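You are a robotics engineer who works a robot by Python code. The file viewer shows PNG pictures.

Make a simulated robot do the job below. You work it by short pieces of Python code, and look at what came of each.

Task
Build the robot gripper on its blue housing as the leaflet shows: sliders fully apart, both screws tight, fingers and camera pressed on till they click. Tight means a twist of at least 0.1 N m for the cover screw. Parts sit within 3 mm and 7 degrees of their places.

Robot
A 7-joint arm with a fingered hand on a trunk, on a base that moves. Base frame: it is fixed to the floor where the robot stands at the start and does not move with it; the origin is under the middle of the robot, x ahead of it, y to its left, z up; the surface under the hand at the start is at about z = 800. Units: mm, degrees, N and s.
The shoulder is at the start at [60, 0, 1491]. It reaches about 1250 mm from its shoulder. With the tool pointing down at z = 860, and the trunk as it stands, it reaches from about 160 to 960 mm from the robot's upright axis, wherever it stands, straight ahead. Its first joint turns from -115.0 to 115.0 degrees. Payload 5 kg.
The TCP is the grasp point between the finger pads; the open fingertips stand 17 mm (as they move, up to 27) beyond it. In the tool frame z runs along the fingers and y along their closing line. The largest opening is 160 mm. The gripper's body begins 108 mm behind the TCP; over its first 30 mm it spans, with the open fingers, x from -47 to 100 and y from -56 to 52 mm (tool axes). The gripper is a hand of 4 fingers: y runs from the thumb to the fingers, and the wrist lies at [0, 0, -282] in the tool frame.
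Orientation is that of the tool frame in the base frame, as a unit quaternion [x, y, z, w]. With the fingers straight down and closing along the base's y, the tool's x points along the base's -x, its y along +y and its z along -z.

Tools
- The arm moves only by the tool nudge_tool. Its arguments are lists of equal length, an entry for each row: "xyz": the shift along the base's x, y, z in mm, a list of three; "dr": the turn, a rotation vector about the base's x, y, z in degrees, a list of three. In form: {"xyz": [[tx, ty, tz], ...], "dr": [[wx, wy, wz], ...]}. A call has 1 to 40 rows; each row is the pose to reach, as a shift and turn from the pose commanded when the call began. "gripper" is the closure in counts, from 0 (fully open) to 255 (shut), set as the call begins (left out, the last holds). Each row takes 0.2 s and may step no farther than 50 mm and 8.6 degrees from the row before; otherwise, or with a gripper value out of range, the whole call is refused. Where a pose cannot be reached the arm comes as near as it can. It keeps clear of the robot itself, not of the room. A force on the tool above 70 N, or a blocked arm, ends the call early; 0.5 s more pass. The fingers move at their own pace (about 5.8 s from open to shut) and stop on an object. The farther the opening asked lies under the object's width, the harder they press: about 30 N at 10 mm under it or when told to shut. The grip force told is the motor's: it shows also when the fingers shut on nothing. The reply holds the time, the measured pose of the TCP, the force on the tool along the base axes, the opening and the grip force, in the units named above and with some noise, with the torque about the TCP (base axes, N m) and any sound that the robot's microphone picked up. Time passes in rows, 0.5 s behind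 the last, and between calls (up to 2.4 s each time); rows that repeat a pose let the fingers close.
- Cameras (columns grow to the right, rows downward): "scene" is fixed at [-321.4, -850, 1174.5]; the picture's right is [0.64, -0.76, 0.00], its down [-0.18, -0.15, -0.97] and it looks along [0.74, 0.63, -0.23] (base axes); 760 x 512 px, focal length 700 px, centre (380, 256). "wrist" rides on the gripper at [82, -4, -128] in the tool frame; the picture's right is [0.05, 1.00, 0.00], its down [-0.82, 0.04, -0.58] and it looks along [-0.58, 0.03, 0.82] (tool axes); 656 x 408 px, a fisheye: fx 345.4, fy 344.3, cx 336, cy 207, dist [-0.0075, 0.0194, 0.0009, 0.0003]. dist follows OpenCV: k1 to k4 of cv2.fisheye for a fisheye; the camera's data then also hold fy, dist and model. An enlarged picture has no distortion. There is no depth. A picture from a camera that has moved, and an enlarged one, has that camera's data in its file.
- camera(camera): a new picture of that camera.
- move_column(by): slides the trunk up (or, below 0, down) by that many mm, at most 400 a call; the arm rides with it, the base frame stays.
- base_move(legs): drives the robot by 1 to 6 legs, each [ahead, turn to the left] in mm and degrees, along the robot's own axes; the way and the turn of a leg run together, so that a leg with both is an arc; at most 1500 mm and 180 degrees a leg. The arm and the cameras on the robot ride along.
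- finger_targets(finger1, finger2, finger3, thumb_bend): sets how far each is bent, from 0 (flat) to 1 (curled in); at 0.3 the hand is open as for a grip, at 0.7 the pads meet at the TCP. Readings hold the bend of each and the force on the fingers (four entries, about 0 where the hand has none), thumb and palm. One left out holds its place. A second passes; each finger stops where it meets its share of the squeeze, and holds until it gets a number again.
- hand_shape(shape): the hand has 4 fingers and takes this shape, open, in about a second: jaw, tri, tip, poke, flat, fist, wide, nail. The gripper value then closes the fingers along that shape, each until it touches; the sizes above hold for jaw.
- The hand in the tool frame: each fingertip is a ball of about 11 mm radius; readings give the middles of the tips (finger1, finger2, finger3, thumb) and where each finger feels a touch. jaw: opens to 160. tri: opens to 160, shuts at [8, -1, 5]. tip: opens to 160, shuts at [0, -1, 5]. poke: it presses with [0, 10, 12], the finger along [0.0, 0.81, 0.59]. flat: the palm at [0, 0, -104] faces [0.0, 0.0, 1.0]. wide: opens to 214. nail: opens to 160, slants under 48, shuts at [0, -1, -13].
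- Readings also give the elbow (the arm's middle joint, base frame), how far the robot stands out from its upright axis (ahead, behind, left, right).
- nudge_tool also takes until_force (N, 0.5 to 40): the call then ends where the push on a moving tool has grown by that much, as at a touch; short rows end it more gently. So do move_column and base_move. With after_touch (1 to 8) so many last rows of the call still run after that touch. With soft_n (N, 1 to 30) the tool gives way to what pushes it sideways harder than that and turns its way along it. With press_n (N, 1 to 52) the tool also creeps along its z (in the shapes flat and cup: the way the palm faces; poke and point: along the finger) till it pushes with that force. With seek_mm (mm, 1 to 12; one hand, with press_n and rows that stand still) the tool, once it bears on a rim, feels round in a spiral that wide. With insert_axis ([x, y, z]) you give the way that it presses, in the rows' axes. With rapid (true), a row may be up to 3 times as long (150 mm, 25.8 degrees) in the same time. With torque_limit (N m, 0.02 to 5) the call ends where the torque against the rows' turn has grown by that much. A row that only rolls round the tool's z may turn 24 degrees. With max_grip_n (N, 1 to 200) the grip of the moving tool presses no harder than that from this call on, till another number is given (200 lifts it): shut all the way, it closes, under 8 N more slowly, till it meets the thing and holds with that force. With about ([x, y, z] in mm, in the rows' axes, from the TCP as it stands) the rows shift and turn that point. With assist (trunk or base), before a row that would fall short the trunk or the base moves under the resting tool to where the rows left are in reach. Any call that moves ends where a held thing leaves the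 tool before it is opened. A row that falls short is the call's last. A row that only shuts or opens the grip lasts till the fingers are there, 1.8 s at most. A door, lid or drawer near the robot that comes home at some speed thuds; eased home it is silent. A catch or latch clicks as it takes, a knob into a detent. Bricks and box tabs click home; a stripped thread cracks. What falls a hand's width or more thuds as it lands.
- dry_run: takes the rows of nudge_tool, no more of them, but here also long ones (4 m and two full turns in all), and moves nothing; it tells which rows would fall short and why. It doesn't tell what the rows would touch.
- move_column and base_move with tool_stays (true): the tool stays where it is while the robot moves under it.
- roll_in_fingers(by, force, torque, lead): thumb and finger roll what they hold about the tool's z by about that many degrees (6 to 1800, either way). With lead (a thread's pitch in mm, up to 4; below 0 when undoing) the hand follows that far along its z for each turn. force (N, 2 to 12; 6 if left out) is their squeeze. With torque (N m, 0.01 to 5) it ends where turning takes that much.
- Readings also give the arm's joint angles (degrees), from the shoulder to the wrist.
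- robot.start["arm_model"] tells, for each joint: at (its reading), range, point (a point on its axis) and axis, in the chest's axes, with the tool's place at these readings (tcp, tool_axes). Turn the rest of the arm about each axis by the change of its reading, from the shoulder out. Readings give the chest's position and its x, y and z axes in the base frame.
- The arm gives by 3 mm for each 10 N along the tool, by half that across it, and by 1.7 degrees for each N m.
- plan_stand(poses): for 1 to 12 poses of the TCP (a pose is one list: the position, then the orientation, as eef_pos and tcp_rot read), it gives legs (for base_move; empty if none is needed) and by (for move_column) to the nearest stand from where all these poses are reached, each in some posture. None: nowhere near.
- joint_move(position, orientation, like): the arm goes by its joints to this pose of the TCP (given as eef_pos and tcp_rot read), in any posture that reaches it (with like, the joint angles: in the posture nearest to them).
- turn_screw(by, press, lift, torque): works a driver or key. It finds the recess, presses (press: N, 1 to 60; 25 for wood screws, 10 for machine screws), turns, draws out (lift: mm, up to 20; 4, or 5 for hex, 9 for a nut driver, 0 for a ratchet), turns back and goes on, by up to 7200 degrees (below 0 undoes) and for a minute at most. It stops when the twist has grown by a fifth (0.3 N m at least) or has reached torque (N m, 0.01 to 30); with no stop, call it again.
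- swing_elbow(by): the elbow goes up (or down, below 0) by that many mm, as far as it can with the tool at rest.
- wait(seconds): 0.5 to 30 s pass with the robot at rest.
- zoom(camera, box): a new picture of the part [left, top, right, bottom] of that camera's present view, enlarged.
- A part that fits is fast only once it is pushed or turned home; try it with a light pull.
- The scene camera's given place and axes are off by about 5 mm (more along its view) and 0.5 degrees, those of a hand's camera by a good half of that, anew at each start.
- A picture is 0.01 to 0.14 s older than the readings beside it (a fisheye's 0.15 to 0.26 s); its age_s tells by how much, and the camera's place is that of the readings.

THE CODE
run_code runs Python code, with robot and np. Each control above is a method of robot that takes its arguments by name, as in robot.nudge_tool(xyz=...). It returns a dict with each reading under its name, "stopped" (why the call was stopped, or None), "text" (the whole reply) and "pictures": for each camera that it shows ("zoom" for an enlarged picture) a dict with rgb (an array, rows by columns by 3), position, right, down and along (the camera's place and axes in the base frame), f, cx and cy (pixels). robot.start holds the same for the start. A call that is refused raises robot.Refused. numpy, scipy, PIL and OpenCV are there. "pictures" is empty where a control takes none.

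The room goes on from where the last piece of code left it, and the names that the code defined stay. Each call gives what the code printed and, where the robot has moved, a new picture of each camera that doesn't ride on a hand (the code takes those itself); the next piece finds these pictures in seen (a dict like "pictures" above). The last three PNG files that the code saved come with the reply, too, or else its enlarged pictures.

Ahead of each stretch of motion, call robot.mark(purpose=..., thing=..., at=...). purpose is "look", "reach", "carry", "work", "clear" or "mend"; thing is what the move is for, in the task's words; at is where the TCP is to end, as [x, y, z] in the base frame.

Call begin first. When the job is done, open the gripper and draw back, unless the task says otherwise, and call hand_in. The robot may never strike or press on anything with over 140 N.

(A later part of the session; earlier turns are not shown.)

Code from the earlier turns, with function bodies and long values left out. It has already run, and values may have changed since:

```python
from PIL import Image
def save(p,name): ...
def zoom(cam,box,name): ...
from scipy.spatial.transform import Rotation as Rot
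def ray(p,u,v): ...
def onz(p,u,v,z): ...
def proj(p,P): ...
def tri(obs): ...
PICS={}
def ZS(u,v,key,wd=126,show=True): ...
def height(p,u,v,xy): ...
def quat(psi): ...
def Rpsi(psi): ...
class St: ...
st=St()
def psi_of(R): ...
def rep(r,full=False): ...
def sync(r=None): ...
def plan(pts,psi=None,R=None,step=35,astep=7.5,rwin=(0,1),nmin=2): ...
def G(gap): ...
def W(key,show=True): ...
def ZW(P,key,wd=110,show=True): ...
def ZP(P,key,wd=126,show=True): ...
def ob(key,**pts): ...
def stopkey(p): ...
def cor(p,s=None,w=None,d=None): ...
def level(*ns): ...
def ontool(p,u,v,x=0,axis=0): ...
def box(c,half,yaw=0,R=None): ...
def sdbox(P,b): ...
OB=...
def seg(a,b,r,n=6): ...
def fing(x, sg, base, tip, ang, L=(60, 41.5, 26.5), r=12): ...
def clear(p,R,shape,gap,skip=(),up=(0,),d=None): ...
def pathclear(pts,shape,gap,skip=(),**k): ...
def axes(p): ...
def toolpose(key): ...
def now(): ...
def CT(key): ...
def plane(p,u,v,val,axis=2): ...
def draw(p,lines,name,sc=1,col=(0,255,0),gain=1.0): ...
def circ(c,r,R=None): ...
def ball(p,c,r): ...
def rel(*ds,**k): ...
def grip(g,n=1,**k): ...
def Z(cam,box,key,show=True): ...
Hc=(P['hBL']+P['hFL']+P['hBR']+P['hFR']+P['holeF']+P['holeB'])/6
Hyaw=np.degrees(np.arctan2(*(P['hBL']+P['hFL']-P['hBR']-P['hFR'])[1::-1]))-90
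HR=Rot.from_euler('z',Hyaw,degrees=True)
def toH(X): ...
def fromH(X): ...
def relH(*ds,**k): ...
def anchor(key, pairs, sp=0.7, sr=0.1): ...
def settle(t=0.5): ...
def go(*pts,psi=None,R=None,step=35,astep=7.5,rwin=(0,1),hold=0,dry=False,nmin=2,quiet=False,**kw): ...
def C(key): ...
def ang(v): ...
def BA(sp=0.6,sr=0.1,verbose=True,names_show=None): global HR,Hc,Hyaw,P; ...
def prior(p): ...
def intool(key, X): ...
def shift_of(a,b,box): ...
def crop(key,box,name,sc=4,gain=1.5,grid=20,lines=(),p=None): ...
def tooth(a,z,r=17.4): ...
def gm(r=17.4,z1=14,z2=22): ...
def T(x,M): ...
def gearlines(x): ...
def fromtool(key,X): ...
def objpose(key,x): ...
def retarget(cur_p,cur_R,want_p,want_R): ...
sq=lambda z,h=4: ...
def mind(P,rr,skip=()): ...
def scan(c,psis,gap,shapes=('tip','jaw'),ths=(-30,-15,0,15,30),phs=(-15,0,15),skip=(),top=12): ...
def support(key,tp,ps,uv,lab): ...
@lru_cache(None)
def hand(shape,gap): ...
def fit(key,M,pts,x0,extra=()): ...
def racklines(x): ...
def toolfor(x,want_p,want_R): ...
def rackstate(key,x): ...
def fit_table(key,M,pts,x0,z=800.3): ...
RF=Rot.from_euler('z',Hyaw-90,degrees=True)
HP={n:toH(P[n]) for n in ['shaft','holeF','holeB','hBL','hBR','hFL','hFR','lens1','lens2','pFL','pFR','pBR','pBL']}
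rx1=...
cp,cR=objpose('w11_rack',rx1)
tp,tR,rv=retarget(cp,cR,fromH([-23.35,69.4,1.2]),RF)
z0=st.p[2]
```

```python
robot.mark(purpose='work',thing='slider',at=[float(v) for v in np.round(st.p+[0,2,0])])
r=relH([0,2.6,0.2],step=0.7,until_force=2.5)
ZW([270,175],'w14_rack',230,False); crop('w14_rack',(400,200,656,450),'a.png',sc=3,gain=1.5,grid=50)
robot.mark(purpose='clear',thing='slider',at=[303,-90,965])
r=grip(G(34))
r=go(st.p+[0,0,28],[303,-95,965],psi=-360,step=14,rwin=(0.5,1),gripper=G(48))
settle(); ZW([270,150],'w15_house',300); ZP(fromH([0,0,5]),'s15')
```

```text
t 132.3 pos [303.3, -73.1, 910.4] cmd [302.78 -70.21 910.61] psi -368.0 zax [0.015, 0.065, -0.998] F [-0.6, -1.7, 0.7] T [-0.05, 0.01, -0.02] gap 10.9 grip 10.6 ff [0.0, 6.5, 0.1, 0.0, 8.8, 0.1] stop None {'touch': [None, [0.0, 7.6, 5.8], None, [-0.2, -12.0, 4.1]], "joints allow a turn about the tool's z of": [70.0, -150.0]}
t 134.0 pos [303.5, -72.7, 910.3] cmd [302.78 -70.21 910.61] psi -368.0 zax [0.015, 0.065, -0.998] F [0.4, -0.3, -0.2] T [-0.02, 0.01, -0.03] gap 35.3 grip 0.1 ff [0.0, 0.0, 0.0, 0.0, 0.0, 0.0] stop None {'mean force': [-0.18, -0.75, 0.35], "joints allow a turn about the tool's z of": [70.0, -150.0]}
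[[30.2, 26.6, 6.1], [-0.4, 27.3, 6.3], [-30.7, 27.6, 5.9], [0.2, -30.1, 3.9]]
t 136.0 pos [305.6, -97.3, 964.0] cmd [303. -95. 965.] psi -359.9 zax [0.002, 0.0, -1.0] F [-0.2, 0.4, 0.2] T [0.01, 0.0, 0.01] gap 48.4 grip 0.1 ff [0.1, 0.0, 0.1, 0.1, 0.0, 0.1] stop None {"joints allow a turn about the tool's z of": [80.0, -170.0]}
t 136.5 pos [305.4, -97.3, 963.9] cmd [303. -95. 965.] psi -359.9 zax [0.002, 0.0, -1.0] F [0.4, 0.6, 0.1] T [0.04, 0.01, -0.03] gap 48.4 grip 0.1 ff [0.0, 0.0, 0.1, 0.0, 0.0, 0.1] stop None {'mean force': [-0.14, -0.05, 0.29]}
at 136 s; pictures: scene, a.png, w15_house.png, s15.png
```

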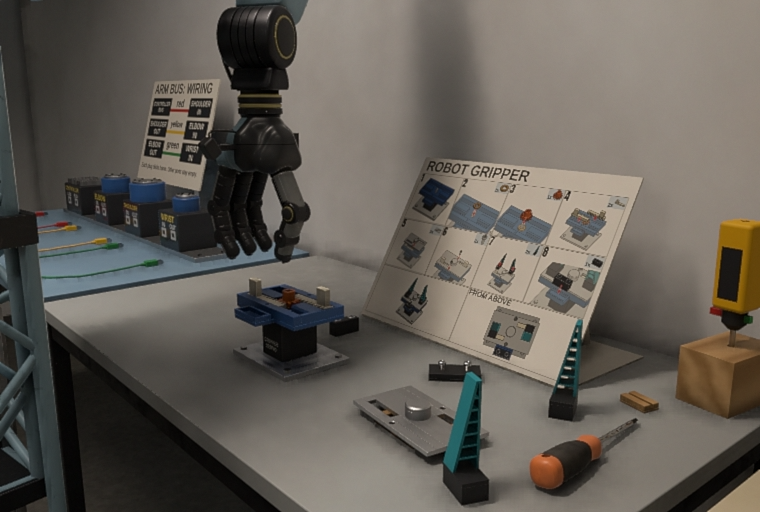

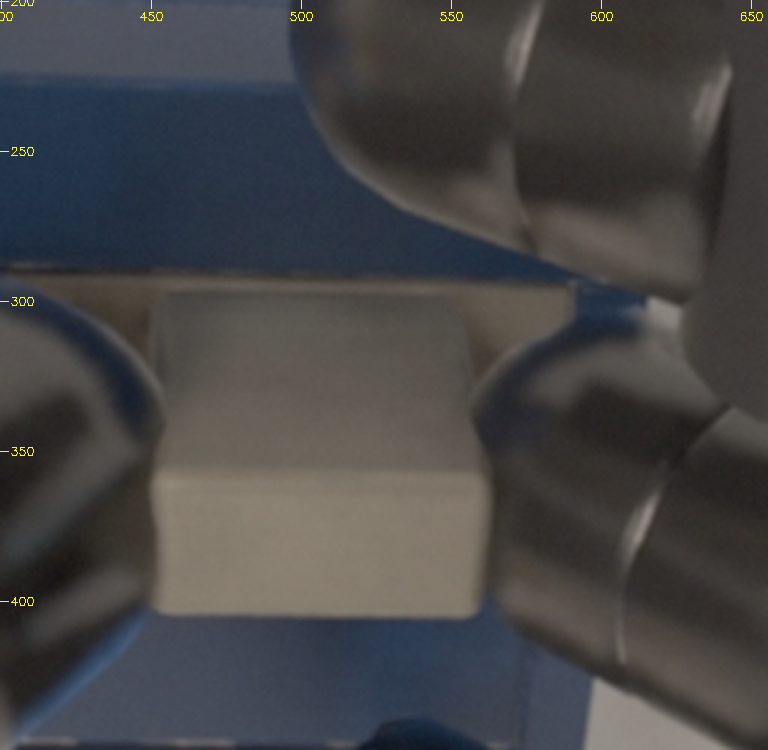

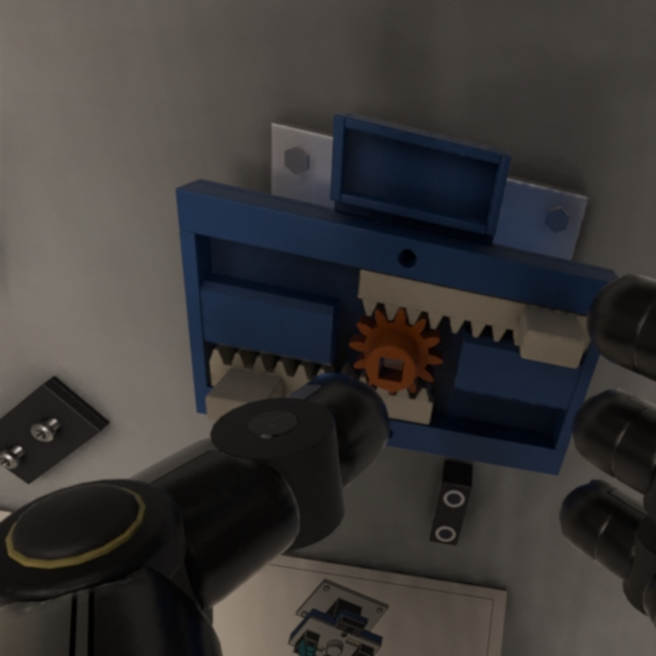

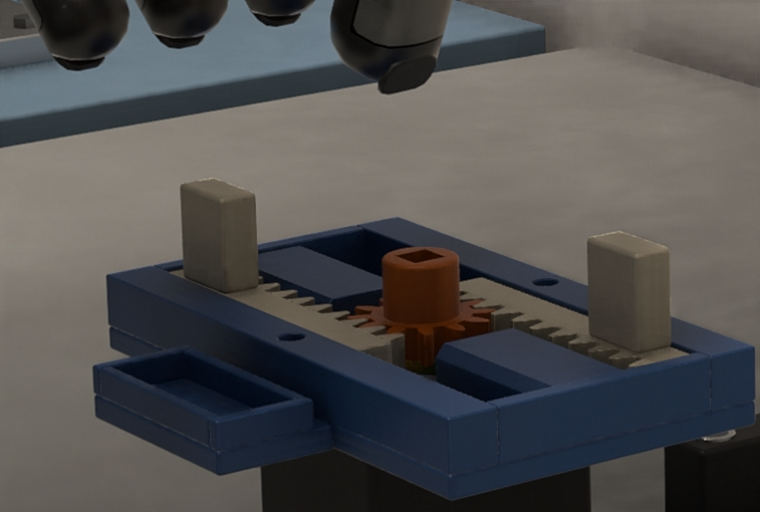

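```python
ZW(fromH([15,-62,0]),'w15_end',70); ZP([280,-395,815],'s15_cover',150)
anchor('w15_house',[('w15_house',(176,189),HP['hFR']),('w15_house',(407,258.5),HP['holeF']),('w15_house',(558,475),HP['hBL']),('w15_house',(196,412),HP['hBR']),('w15_house',(454,498),HP['lens1']),('w15_house',(445.5,534),HP['lens2'])])
p=C('w15_house'); print('rack far ends',toH([onz(p,430,425,Hc[2]-0.6),onz(p,359,295,Hc[2]-0.6)]))
a=C('wI_cover'); s=C('sM_cover')
for n,(q,w_) in dict(FL=((280,543),(70,229)),BL=((16,437),(323,162)),hF=((447,251),(242,328)),hB=((192,128),(468,263)),knob=((355,193),(358,241))).items(): print(n,tri([(a,*q),(s,*w_)]))
```

```text
anchor [ 0.45 -0.35 -0.77 -0.01 -0.   -0.06] res [ 0.2  0.1  0.2 -0.5 -1.4  0.4  1.   0.  -0.6  0.3 -0.2 -0.5]
rack far ends [[ 28.55  17.41  -0.6 ]
 [-19.18 -15.06  -0.6 ]]
FL (array([ 245.53, -318.88,  814.76]), [0.11, 0.11])
BL (array([ 325.18, -343.3 ,  814.94]), [0.31, 0.31])
hF (array([ 229.72, -392.01,  815.11]), [0.15, 0.15])
hB (array([ 297.8 , -412.77,  814.96]), [0.06, 0.06])
knob (array([ 263.26, -402.84,  830.14]), [0.29, 0.29])
at 136 s; pictures: w15_end.png, s15_cover.png
```

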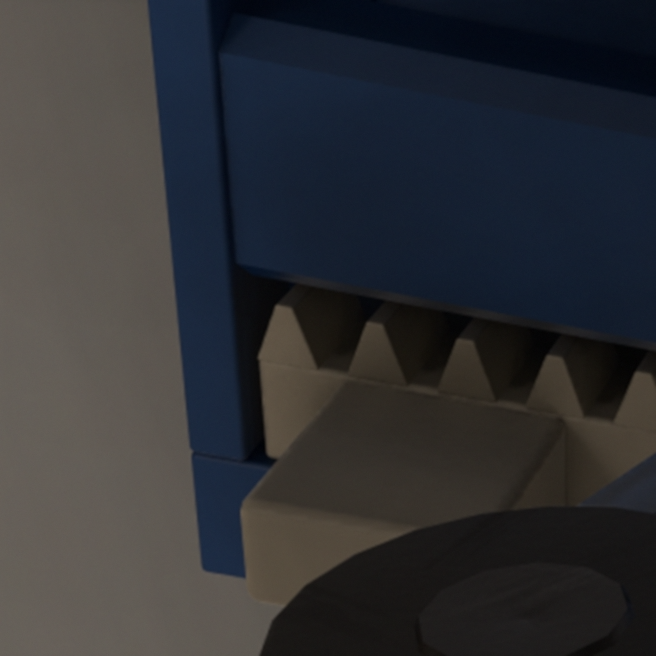

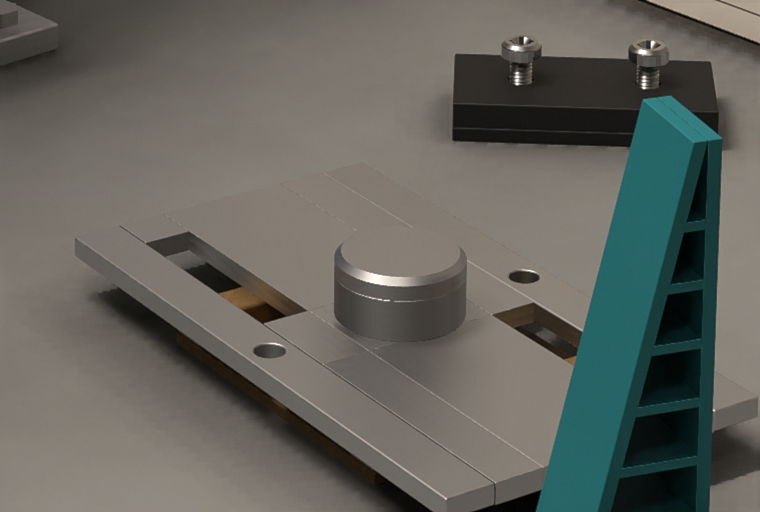

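```python
OB['post1']=box(fromH([-23.4,52.5,11]),[5,10,12],Hyaw); OB['cover']=box([263.75,-402.4,808],[42,75,7],-17); OB['f1']=box([200,-514,856],[20,24,56],0)
kc=np.array([263.75,-402.4,815.]); pg=kc-Rpsi(-287).apply([0,-1,0]); pre=pg+[0,0,42]
pts=[[285,-250,965],[266,-385,915],pre]
print(clear(pg,Rpsi(-287),'nail',40,up=range(0,100,10)),pathclear(pts,'nail',40,psi=-287),pathclear(pts[:1],'tip',160,psi=-320))
robot.mark(purpose='reach',thing='cover',at=[float(v) for v in np.round(pg)])
r=robot.hand_shape(shape='nail'); rep(r)
r=go(*pts,psi=-287,step=22,gripper=G(40),max_grip_n=12)
settle(); W('w16'); ZW([330,150],'w16_cover',260); print(st.last['fingertips'],st.last['joint angles'],st.last['elbow'])
```

```text
[('cover', 0), ('f1', 27), ('f2base', 94), ('f2low', 94)] [('post1', 36), ('cover', 43), ('housing', 56), ('post2', 58)] [('post1', 37), ('post2', 40), ('housing', 57), ('cover', 136)]
t 137.4 pos [305.2, -96.8, 965.3] cmd [303. -95. 965.] psi -359.9 zax [0.002, 0.0, -1.0] F [-0.6, 0.0, 0.3] T [0.01, 0.0, -0.02] gap 160.1 grip 0.0 ff [0.0, 0.1, 0.1, 0.0, 0.0, 0.1] stop None {}
t 142.3 pos [264.9, -403.0, 855.7] cmd [ 262.79 -402.11  857.  ] psi -286.8 zax [-0.004, 0.002, -1.0] F [-0.2, 0.3, -0.2] T [-0.05, 0.0, -0.02] gap 39.5 grip 0.1 ff [0.0, 0.1, 0.0, 0.0, 0.1, 0.0] stop None {"joints allow a turn about the tool's z of": [200.0, -90.0]}
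t 142.8 pos [264.6, -403.0, 856.1] cmd [ 262.79 -402.11  857.  ] psi -287.0 zax [-0.001, 0.002, -1.0] F [-0.5, -0.2, -0.4] T [0.02, 0.0, 0.02] gap 39.5 grip 0.0 ff [0.1, 0.0, 0.0, 0.0, 0.1, 0.0] stop None {'mean force': [-0.24, -0.14, 0.08]}
[[30.0, 119.9, -10.0], [0.2, 29.7, -11.8], [-30.9, 125.3, -14.4], [-0.2, -32.6, -14.1]] [15.0, 93.9, -45.5, 117.4, 118.0, 53.8, 53.7] [530.9, -158.1, 1427.7]
at 143 s; pictures: scene, w16.png, w16_cover.png
```

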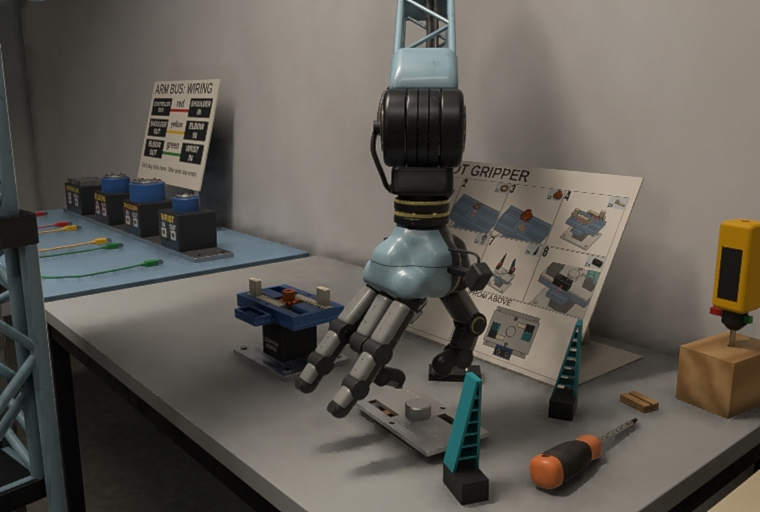

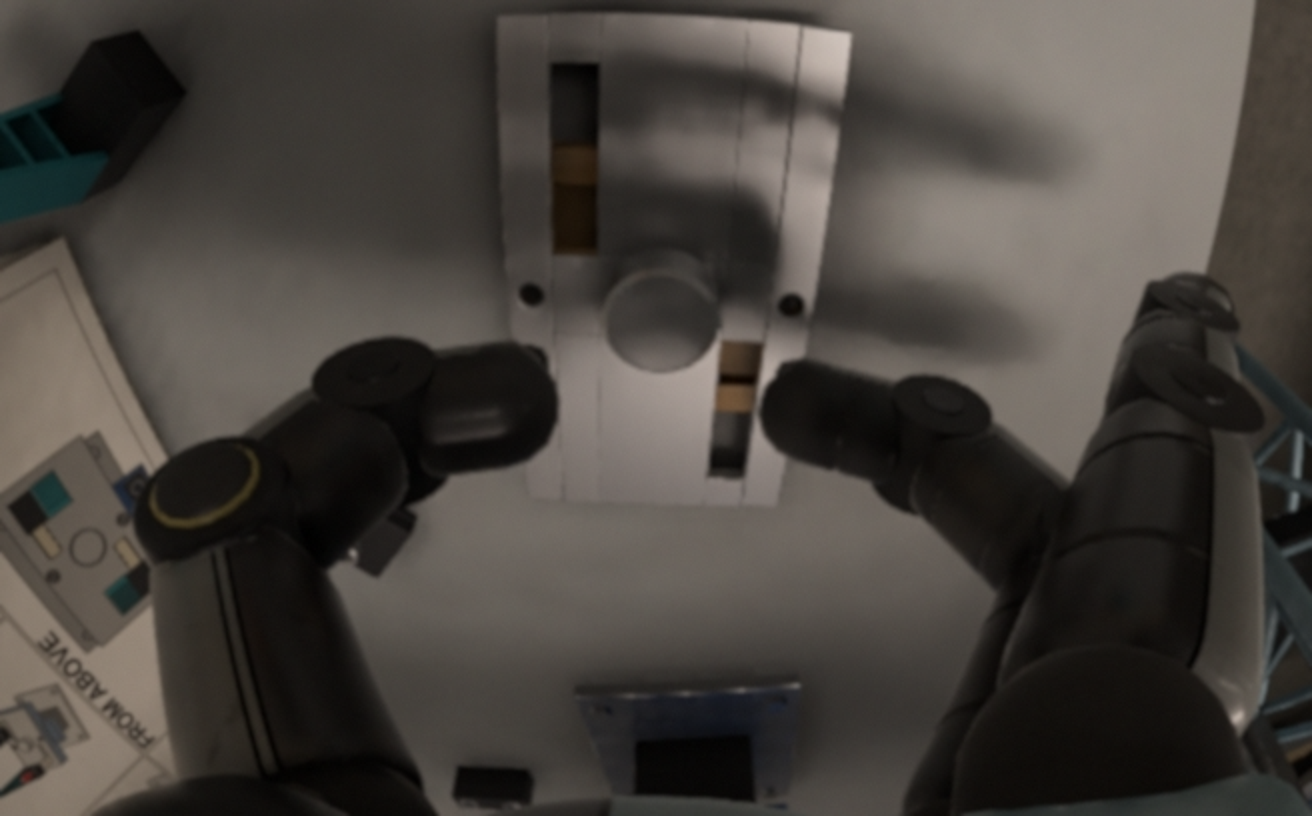

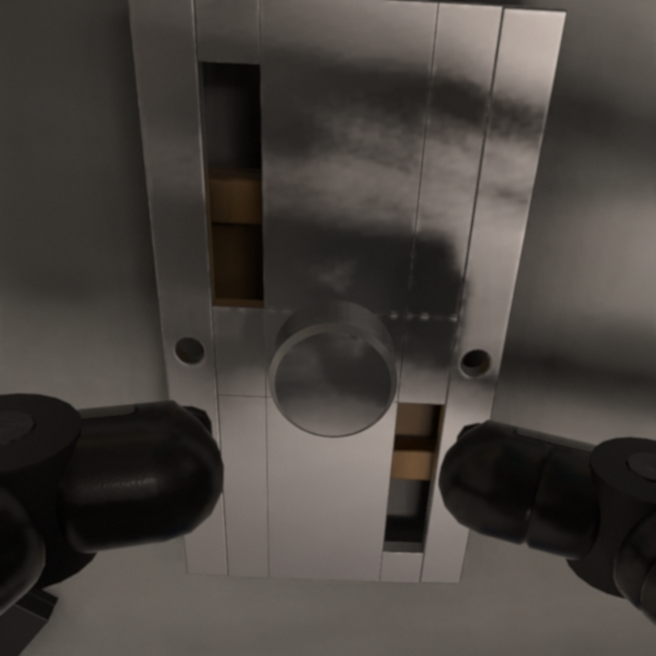

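```python
p=C('w16_cover'); hb=onz(p,190,351,815); hf=onz(p,475,364,815); kc=(hb+hf)/2; cy=ang(hb-hf); RC=Rot.from_euler('z',cy,degrees=True)
cpts=dict(hB=(190,351),hF=(475,364),FR=(566,12),FL=(459,583),BL=(188,573),s0=(197,61),s1=(261,64),s2=(264,309),s3=(213,306),s4=(383,551),s5=(424,553),s6=(445,405),s7=(397,402))
CV={n:RC.inv().apply(onz(p,*q,815)-kc) for n,q in cpts.items()}; print(kc,cy,CV)
print('knob dia',np.linalg.norm(onz(p,269,378,828)-onz(p,398,383,828)))
q=intool('w16_cover',kc); print(q)
d=st.R.apply(q-[0,-1,0])
r=rel([d[0],d[1],-20],[d[0],d[1],d[2]+6],step=9,gripper=G(36))
settle(); ZW([330,150],'w17_cover',260,False); ZW([330,185],'w17_knob',130); ZP(kc,'s17')
```

```text
[ 264.53 -401.43  815.  ] -16.994588889218775 {'hB': array([35.62, -0.  ,  0.  ]), 'hF': array([-35.62,  -0.  ,   0.  ]), 'FR': array([-41.72, -75.21,   0.  ]), 'FL': array([-42.07,  74.64,   0.  ]), 'BL': array([41.46, 74.61,  0.  ]), 's0': array([ 29.78, -63.34,   0.  ]), 's1': array([ 17.07, -63.45,   0.  ]), 's2': array([ 17.13, -11.93,   0.  ]), 's3': array([ 29.3 , -12.07,   0.  ]), 's4': array([-17.5,  62.8,   0. ]), 's5': array([-29.86,  62.98,   0.  ]), 's6': array([-29.61,  12.1 ,   0.  ]), 's7': array([-17.04,  11.83,   0.  ])}
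knob dia 30.349108416554692
[-1.4  -1.1  41.47]
t 144.5 pos [263.6, -403.4, 820.1] cmd [ 263.3  -400.8   821.53] psi -287.0 zax [-0.004, 0.002, -1.0] F [0.0, 0.2, 0.6] T [-0.02, 0.0, 0.0] gap 36.1 grip 0.0 ff [0.1, 0.1, 0.1, 0.1, 0.0, 0.0] stop None {"joints allow a turn about the tool's z of": [200.0, -70.0]}
t 145.0 pos [263.6, -403.4, 820.4] cmd [ 263.3  -400.8   821.53] psi -287.0 zax [-0.004, 0.002, -1.0] F [0.7, 0.8, -0.2] T [-0.01, 0.01, -0.03] gap 36.1 grip 0.0 ff [0.0, 0.0, 0.0, 0.1, 0.0, 0.0] stop None {'mean force': [-0.13, -0.24, 0.2]}
at 145 s; pictures: scene, w17_knob.png, s17.png
```

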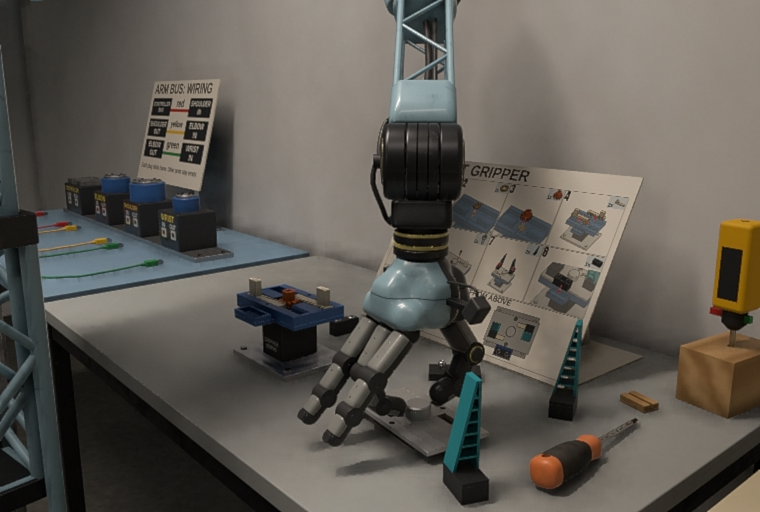

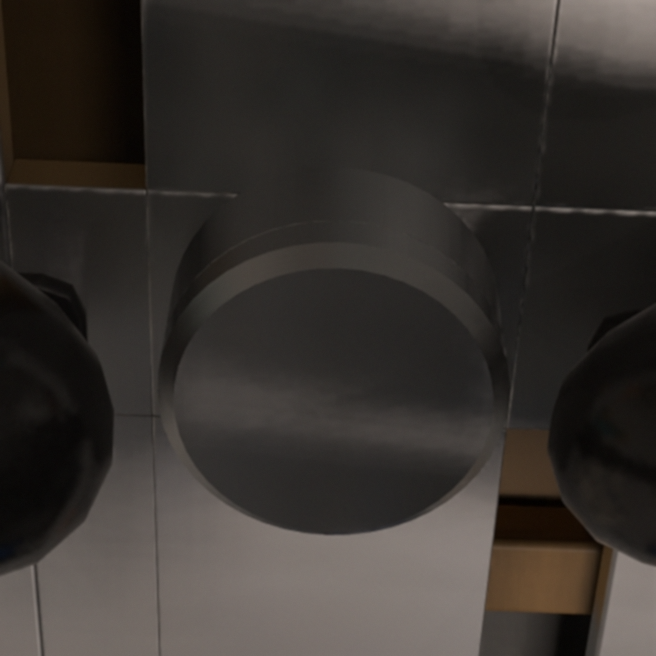

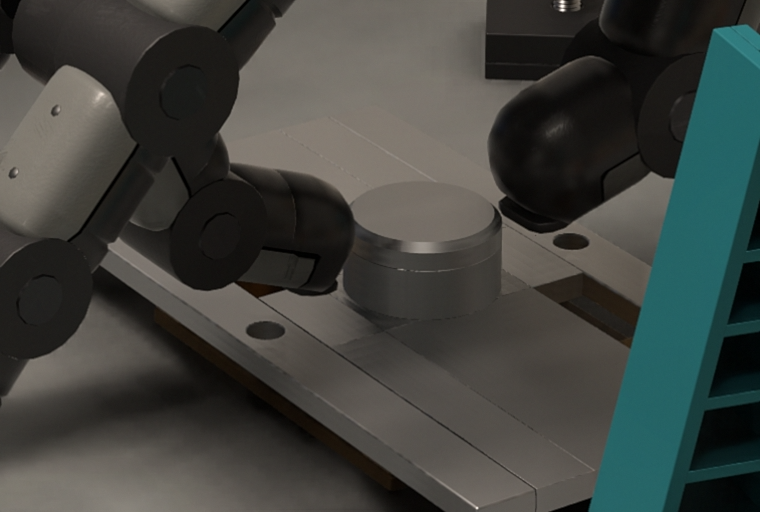

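```python
CV=dict(hB=[35.55,0,0],hF=[-35.55,0,0],FR=[-41.75,-74.6,0],FL=[-41.75,74.6,0],BL=[41.75,74.6,0],BR=[41.75,-74.6,0],s0=[29.7,-63.1,0],s1=[17.1,-63.1,0],s2=[17.1,-12,0],s3=[29.7,-12,0],s4=[-17.1,63.1,0],s5=[-29.7,63.1,0],s6=[-29.7,12,0],s7=[-17.1,12,0],m1=[17.1,12,0],m2=[-17.1,-12,0],knob=[0,0,15.1])
p=CT('w17_knob'); zt_=intool('w17_knob',kc)[2]; a=(plane(p,155,416,zt_)+plane(p,533,208,zt_))/2; b=(plane(p,334,269,zt_-15.1)+plane(p,331,534,zt_-15.1))/2; print(zt_,a,b)
d=st.R.apply([(a[0]+b[0])/2,(a[1]+b[1])/2+0.7,0])
r=rel([d[0],d[1],-2],[d[0],d[1],-9.5],step=1.5,until_force=2); print(r['fingertips'])
ZW([330,185],'w18_knob',130)
```

```text
6.292933893733078 [-0.08 -0.33  6.29] [-0.11 -0.45 -8.81]
t 147.1 pos [262.5, -403.5, 813.4] cmd [ 263.03 -400.62  813.4 ] psi -287.0 zax [-0.004, 0.002, -1.0] F [-0.1, 0.2, 1.0] T [-0.02, 0.02, 0.04] gap 36.3 grip 0.1 ff [0.0, 0.4, 0.0, 0.0, 0.2, 0.0] stop stopped in row 8: the force on the tool changed by as much as was asked; the commanded pose now lies on the row's line, as far along as the tool got {'touch': [None, [-1.2, 21.6, -1.5], None, None], "joints allow a turn about the tool's z of": [200.0, -70.0], 'stopped in row 8': "the force on the tool changed by as much as was asked; the commanded pose now lies on the row's line, as far along as the tool got"}
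[[30.4, 124.3, -14.7], [0.4, 28.0, -11.8], [-29.1, 121.9, -13.2], [0.1, -31.0, -14.1]]
at 147 s; pictures: scene, w18_knob.png
```

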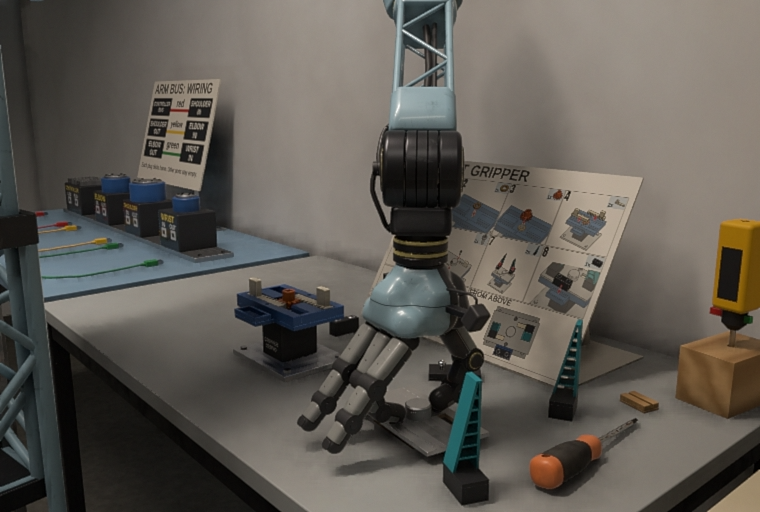

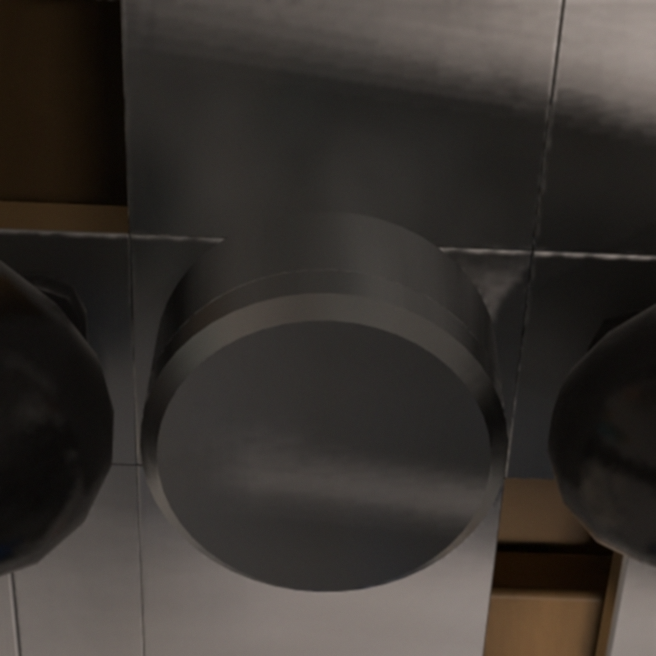

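```python
p=CT('w18_knob'); print((plane(p,139,464,-1.7)+plane(p,532,254,-1.7))/2)
r=grip(255,max_grip_n=12)
robot.mark(purpose='carry',thing='cover',at=[317,-130,892])
r=rel([0,0,20],step=7)
ZW([330,170],'w19_cover',320); ZP(kc+[0,0,15],'s19',160)
```

```text
[-0.14 -1.03 -1.7 ]
t 148.4 pos [262.6, -403.6, 813.1] cmd [ 263.03 -400.62  813.4 ] psi -287.0 zax [-0.004, 0.002, -1.0] F [-0.2, 0.2, 0.0] T [-0.03, -0.04, 0.02] gap 25.7 grip 11.4 ff [0.0, 8.6, 0.1, 0.0, 9.4, 0.0] stop None {'mean force': [-0.01, -0.17, 0.68], 'touch': [None, [-1.7, 13.7, -12.7], None, [0.3, -16.0, -14.6]], "joints allow a turn about the tool's z of": [200.0, -70.0]}
[[29.9, 112.7, -5.2], [-0.1, 21.3, -13.0], [-29.7, 111.8, -3.6], [0.2, -26.4, -14.4]]
t 149.9 pos [263.9, -402.9, 833.5] cmd [ 263.03 -400.62  833.4 ] psi -286.8 zax [-0.004, 0.002, -1.0] F [0.4, -0.8, -1.8] T [0.02, -0.04, 0.03] gap 24.3 grip 11.8 ff [0.1, 9.5, 0.1, 0.0, 9.5, 0.0] stop None {'touch': [None, [-0.5, 13.7, -11.7], None, [-1.0, -16.3, -14.0]], "joints allow a turn about the tool's z of": [200.0, -80.0]}
at 150 s; pictures: scene, w19_cover.png, s19.png
```

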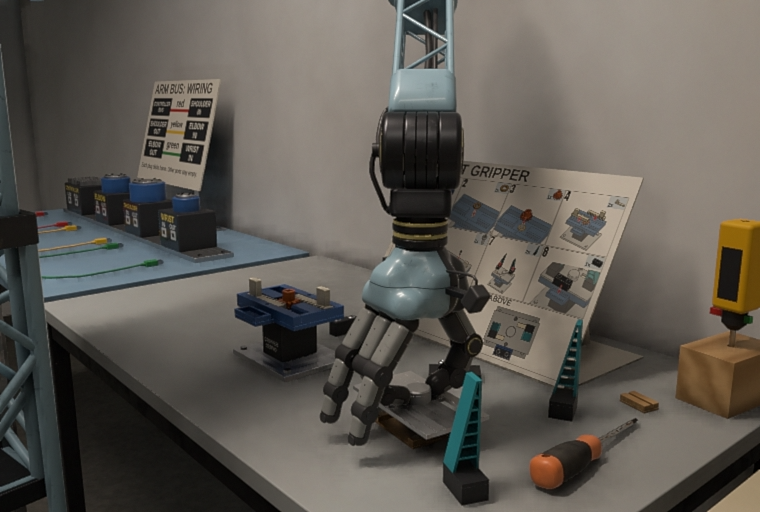

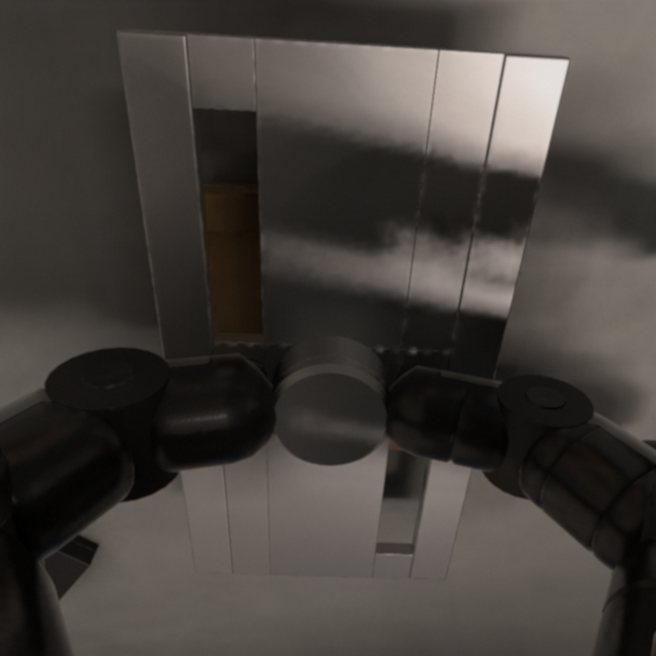

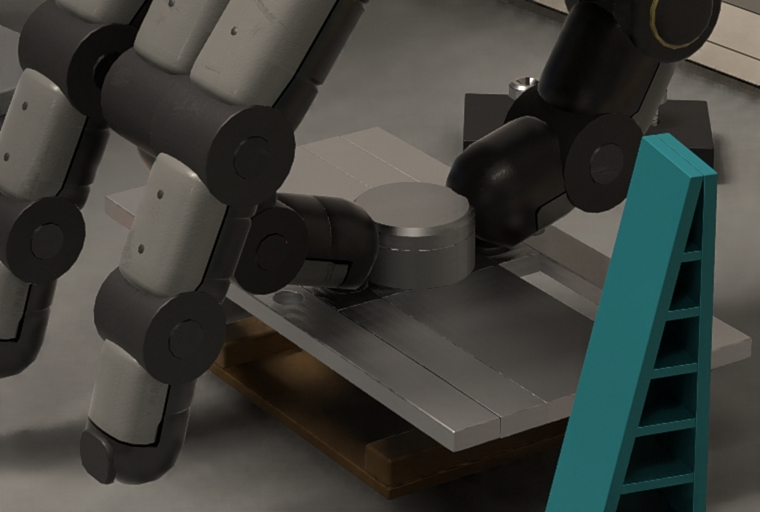

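```python
Rr=st.R.inv()*RC; cx=fit('w19_cover',CV,dict(BR=(117,32),FR=(569,59),FL=(447,579),BL=(194,572),s0=(192,108),s1=(257,112),s4=(375,553),s5=(412,555)),np.r_[0,-1,-1.5,Rr.as_rotvec(degrees=True)],[('s19',dict(FR=(454,433),BR=(751,339),BL=(378,126),FL=(105,197)))])
tp,tR=toolfor(cx,fromH([0,0.2,34]),HR); print(tp,tR.as_matrix()[:,2])
r=go([264,-398,885],[275,-345,938],[308,-180,940],tp-[0.6,-1.4,0],R=tR,step=22,rwin=(0.2,0.9))
settle(); ZW([330,170],'w20_cover',320); ZP(fromH([0,0,15]),'s20')
```

```text
fit [  -0.22   -1.35   -0.88  128.07 -127.58   -0.57] rms 1.1 max 2.1
[ 315.41 -129.35  922.3 ] [-0.01 -0.   -1.  ]
t 154.4 pos [317.3, -130.2, 920.4] cmd [ 314.81 -127.95  922.3 ] psi -279.0 zax [-0.018, 0.0, -1.0] F [0.0, 0.0, -2.3] T [0.02, 0.03, 0.02] gap 24.3 grip 12.0 ff [0.1, 9.5, 0.0, 0.0, 9.5, 0.0] stop None {'touch': [None, [-1.9, 14.0, -12.0], None, [-1.1, -16.3, -14.7]], "joints allow a turn about the tool's z of": [160.0, -100.0]}
t 154.9 pos [317.0, -130.4, 920.6] cmd [ 314.81 -127.95  922.3 ] psi -279.0 zax [-0.017, 0.001, -1.0] F [-0.1, 0.0, -1.1] T [-0.02, -0.03, 0.0] gap 24.3 grip 12.2 ff [0.0, 9.5, 0.1, 0.0, 9.5, 0.0] stop None {'mean force': [0.0, -0.38, -1.94], 'touch': [None, [-1.5, 13.5, -12.2], None, [-1.3, -16.7, -13.6]]}
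at 155 s; pictures: scene, w20_cover.png, s20.png
```

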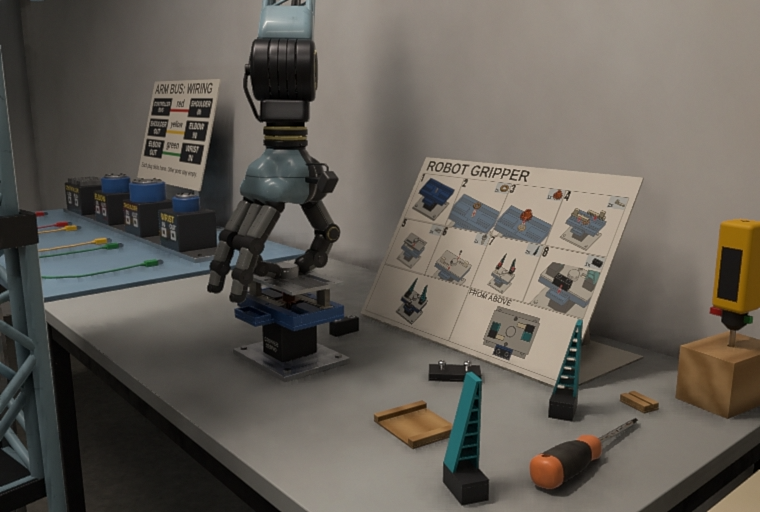

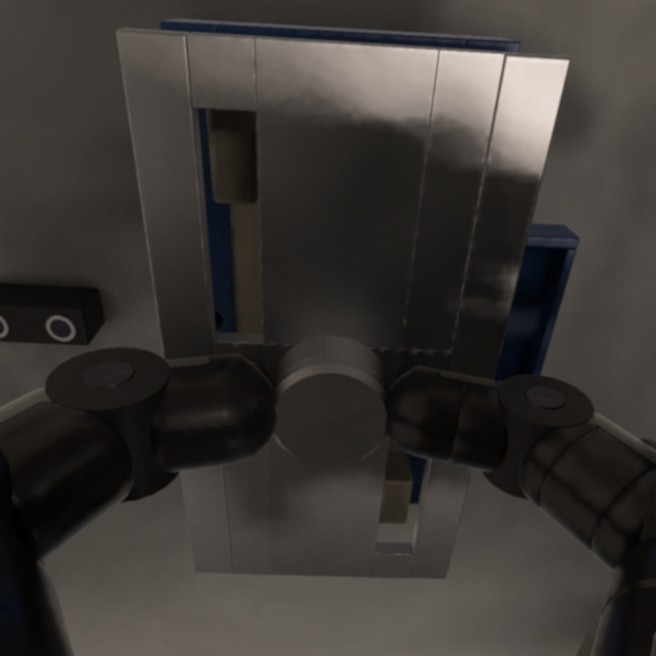

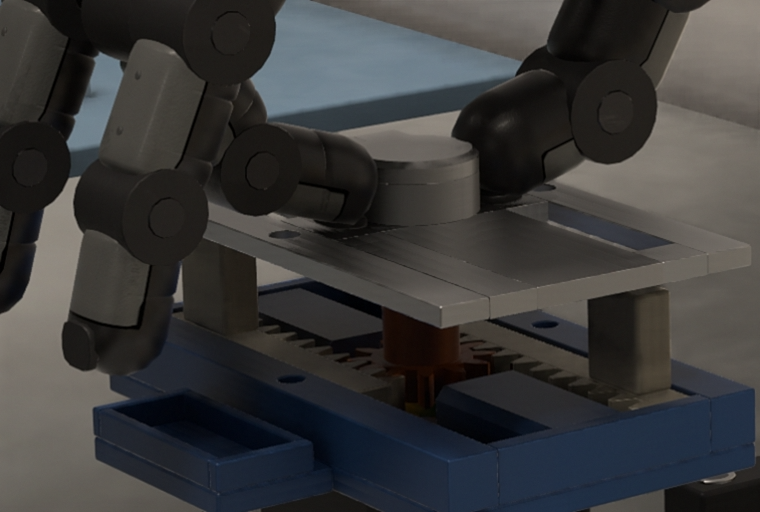

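```python
def pair(k1,k2,name,gain=1.4):
    im=np.hstack([PICS[k1]['rgb'],PICS[k2]['rgb']]); Image.fromarray(np.clip(255*(im/255.)**(1/gain),0,255).astype(np.uint8)).save(name)
ZW([250,55],'w20_a',110,False); ZW([430,60],'w20_b',110,False); pair('w20_a','w20_b','a.png')
crop('s20',(400,200,760,512),'b.png',sc=3)
```

```text
at 155 s; pictures: a.png, b.png
```

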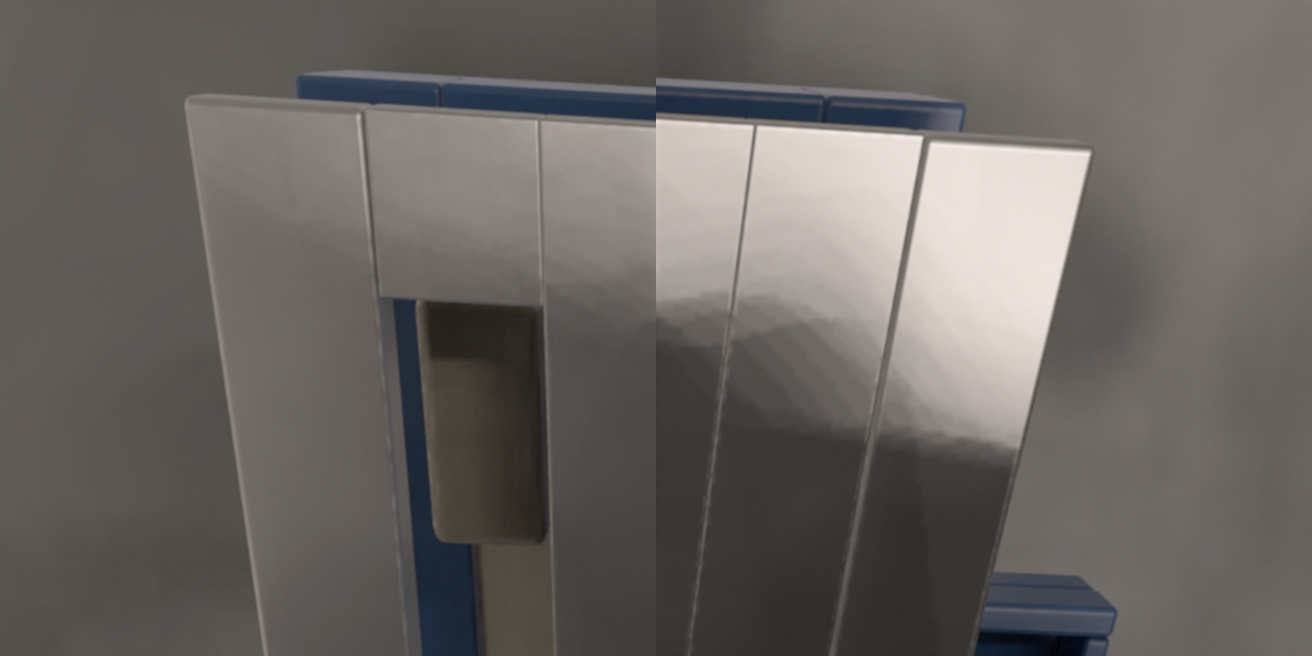

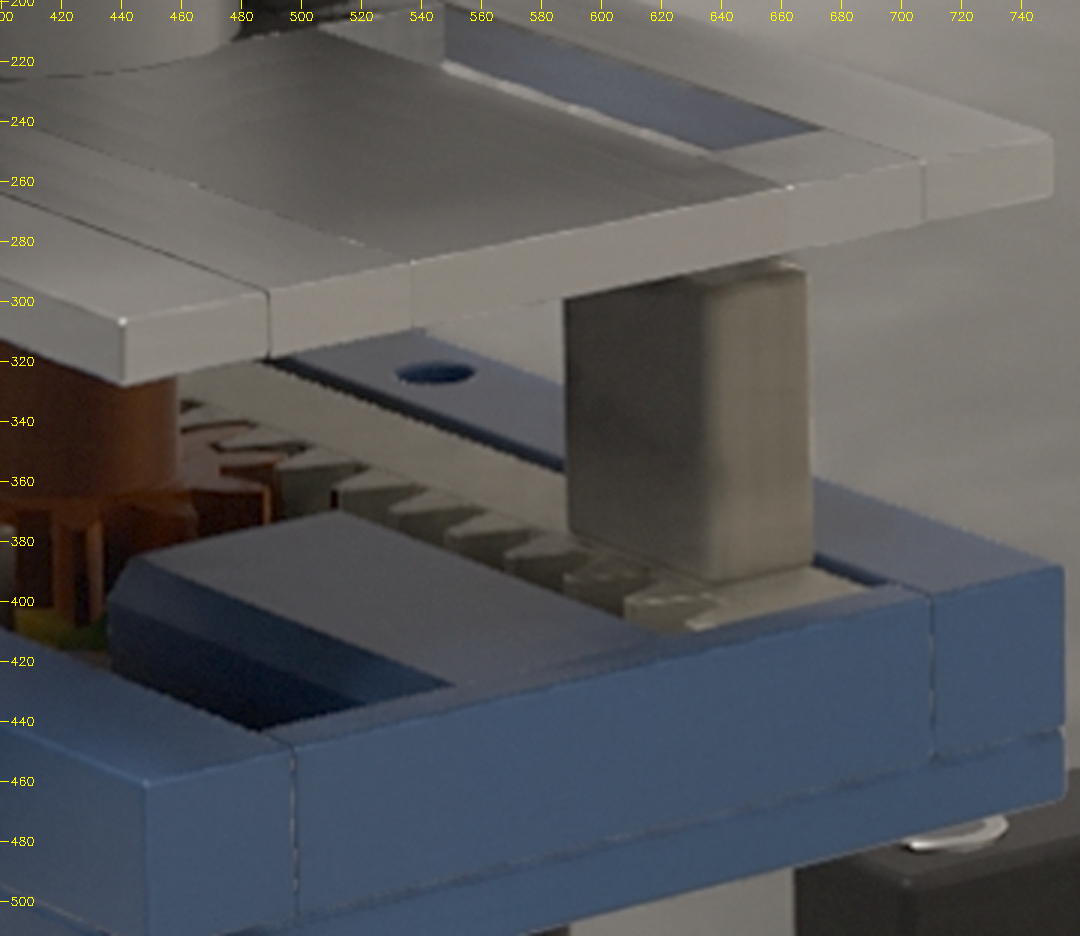

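```python
anchor('w20_cover',[('w20_a',(297,77),HP['hBR']),('w20_b',(966-656,105),HP['hFR']),('w20_cover',(61,327.5),HP['lens1'])])
cpts=dict(BR=(116,31),FR=(569,61),FL=(446,578),BL=(194,572),s0=(192,108),s1=(257,111),s4=(375,553),s5=(412,555))
cex=[('w20_a',dict(BR=(186,101),s0=(380,297),s1=(543,305))),('w20_b',dict(FR=(1094-656,149)))]
cx=fit('w20_cover',CV,cpts,cx,cex+[('s20',dict(FR=(440,306),BR=(751,245),hF=(284,234)))])
def coverstate(key,x):
    cp,cR=objpose(key,x); print('cover',toH(cp),(HR.inv()*cR).as_rotvec(degrees=True)); return cp,cR
cp,cR=coverstate('w20_cover',cx)
print('post2',toH([onz(C('w20_a'),*q,Hc[2]+23.2) for q in [(435,543),(546,543),(416,303)]]),'post1',toH([onz(C('w20_cover'),406,523,Hc[2]+23.2)]))
```

```text
anchor [-0.35  0.42 -0.46  0.06 -0.02 -0.08] res [ 0.5 -0.5 -0.3  0.3 -0.7  0.7]
fit [  -0.04   -1.25   -1.67  127.97 -127.46   -0.83] rms 1.35 max 4.4
cover [ 0.02  1.01 33.93] [ 0.03  0.21 -0.31]
post2 [[ 28.38 -41.25  23.2 ]
 [ 18.5  -41.68  23.2 ]
 [ 28.39 -60.38  23.2 ]] post1 [[-27.49  61.11  23.2 ]]
at 155 s; pictures: none, as the robot has not moved
```

```python
tp,tR,rv=retarget(cp,cR,fromH([0,0.4,31.5]),HR); print(tp-st.p,rv); z0=st.p[2]
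r=go(tp,tp-[0,0,21.5],R=tR,step=2,rwin=(0,0.12),until_force=2); print(z0-st.p[2])
settle(); ZW([330,170],'w21_cover',320); ZP(fromH([0,0,15]),'s21',show=False)
ZW([250,55],'w21_a',110,False); ZW([430,60],'w21_b',110,False); pair('w21_a','w21_b','a.png'); crop('s21',(250,260,760,512),'b.png',sc=3)
```

```text
[-0.11 -0.61 -2.43] [-0.07 -0.21  0.31]
t 158.1 pos [314.4, -129.3, 899.1] cmd [ 314.7  -128.56  898.37] psi -278.4 zax [-0.012, -0.008, -1.0] F [-0.2, 0.2, -1.5] T [0.02, -0.03, -0.02] gap 24.3 grip 11.8 ff [0.0, 9.5, 0.1, 0.1, 9.5, 0.0] stop None {'touch': [None, [-1.4, 13.8, -11.7], None, [-0.4, -16.4, -14.6]], "joints allow a turn about the tool's z of": [160.0, -90.0]}
23.933432765647126
t 158.6 pos [314.4, -129.4, 899.1] cmd [ 314.7  -128.56  898.37] psi -278.4 zax [-0.012, -0.008, -1.0] F [0.7, -0.8, -1.1] T [0.02, 0.0, -0.03] gap 24.3 grip 11.9 ff [0.0, 9.4, 0.0, 0.0, 9.5, 0.0] stop None {'mean force': [0.26, 0.0, -1.55], 'touch': [None, [-1.0, 14.2, -12.1], None, [-1.0, -15.9, -13.6]]}
at 159 s; pictures: scene, w21_cover.png, a.png, b.png
```

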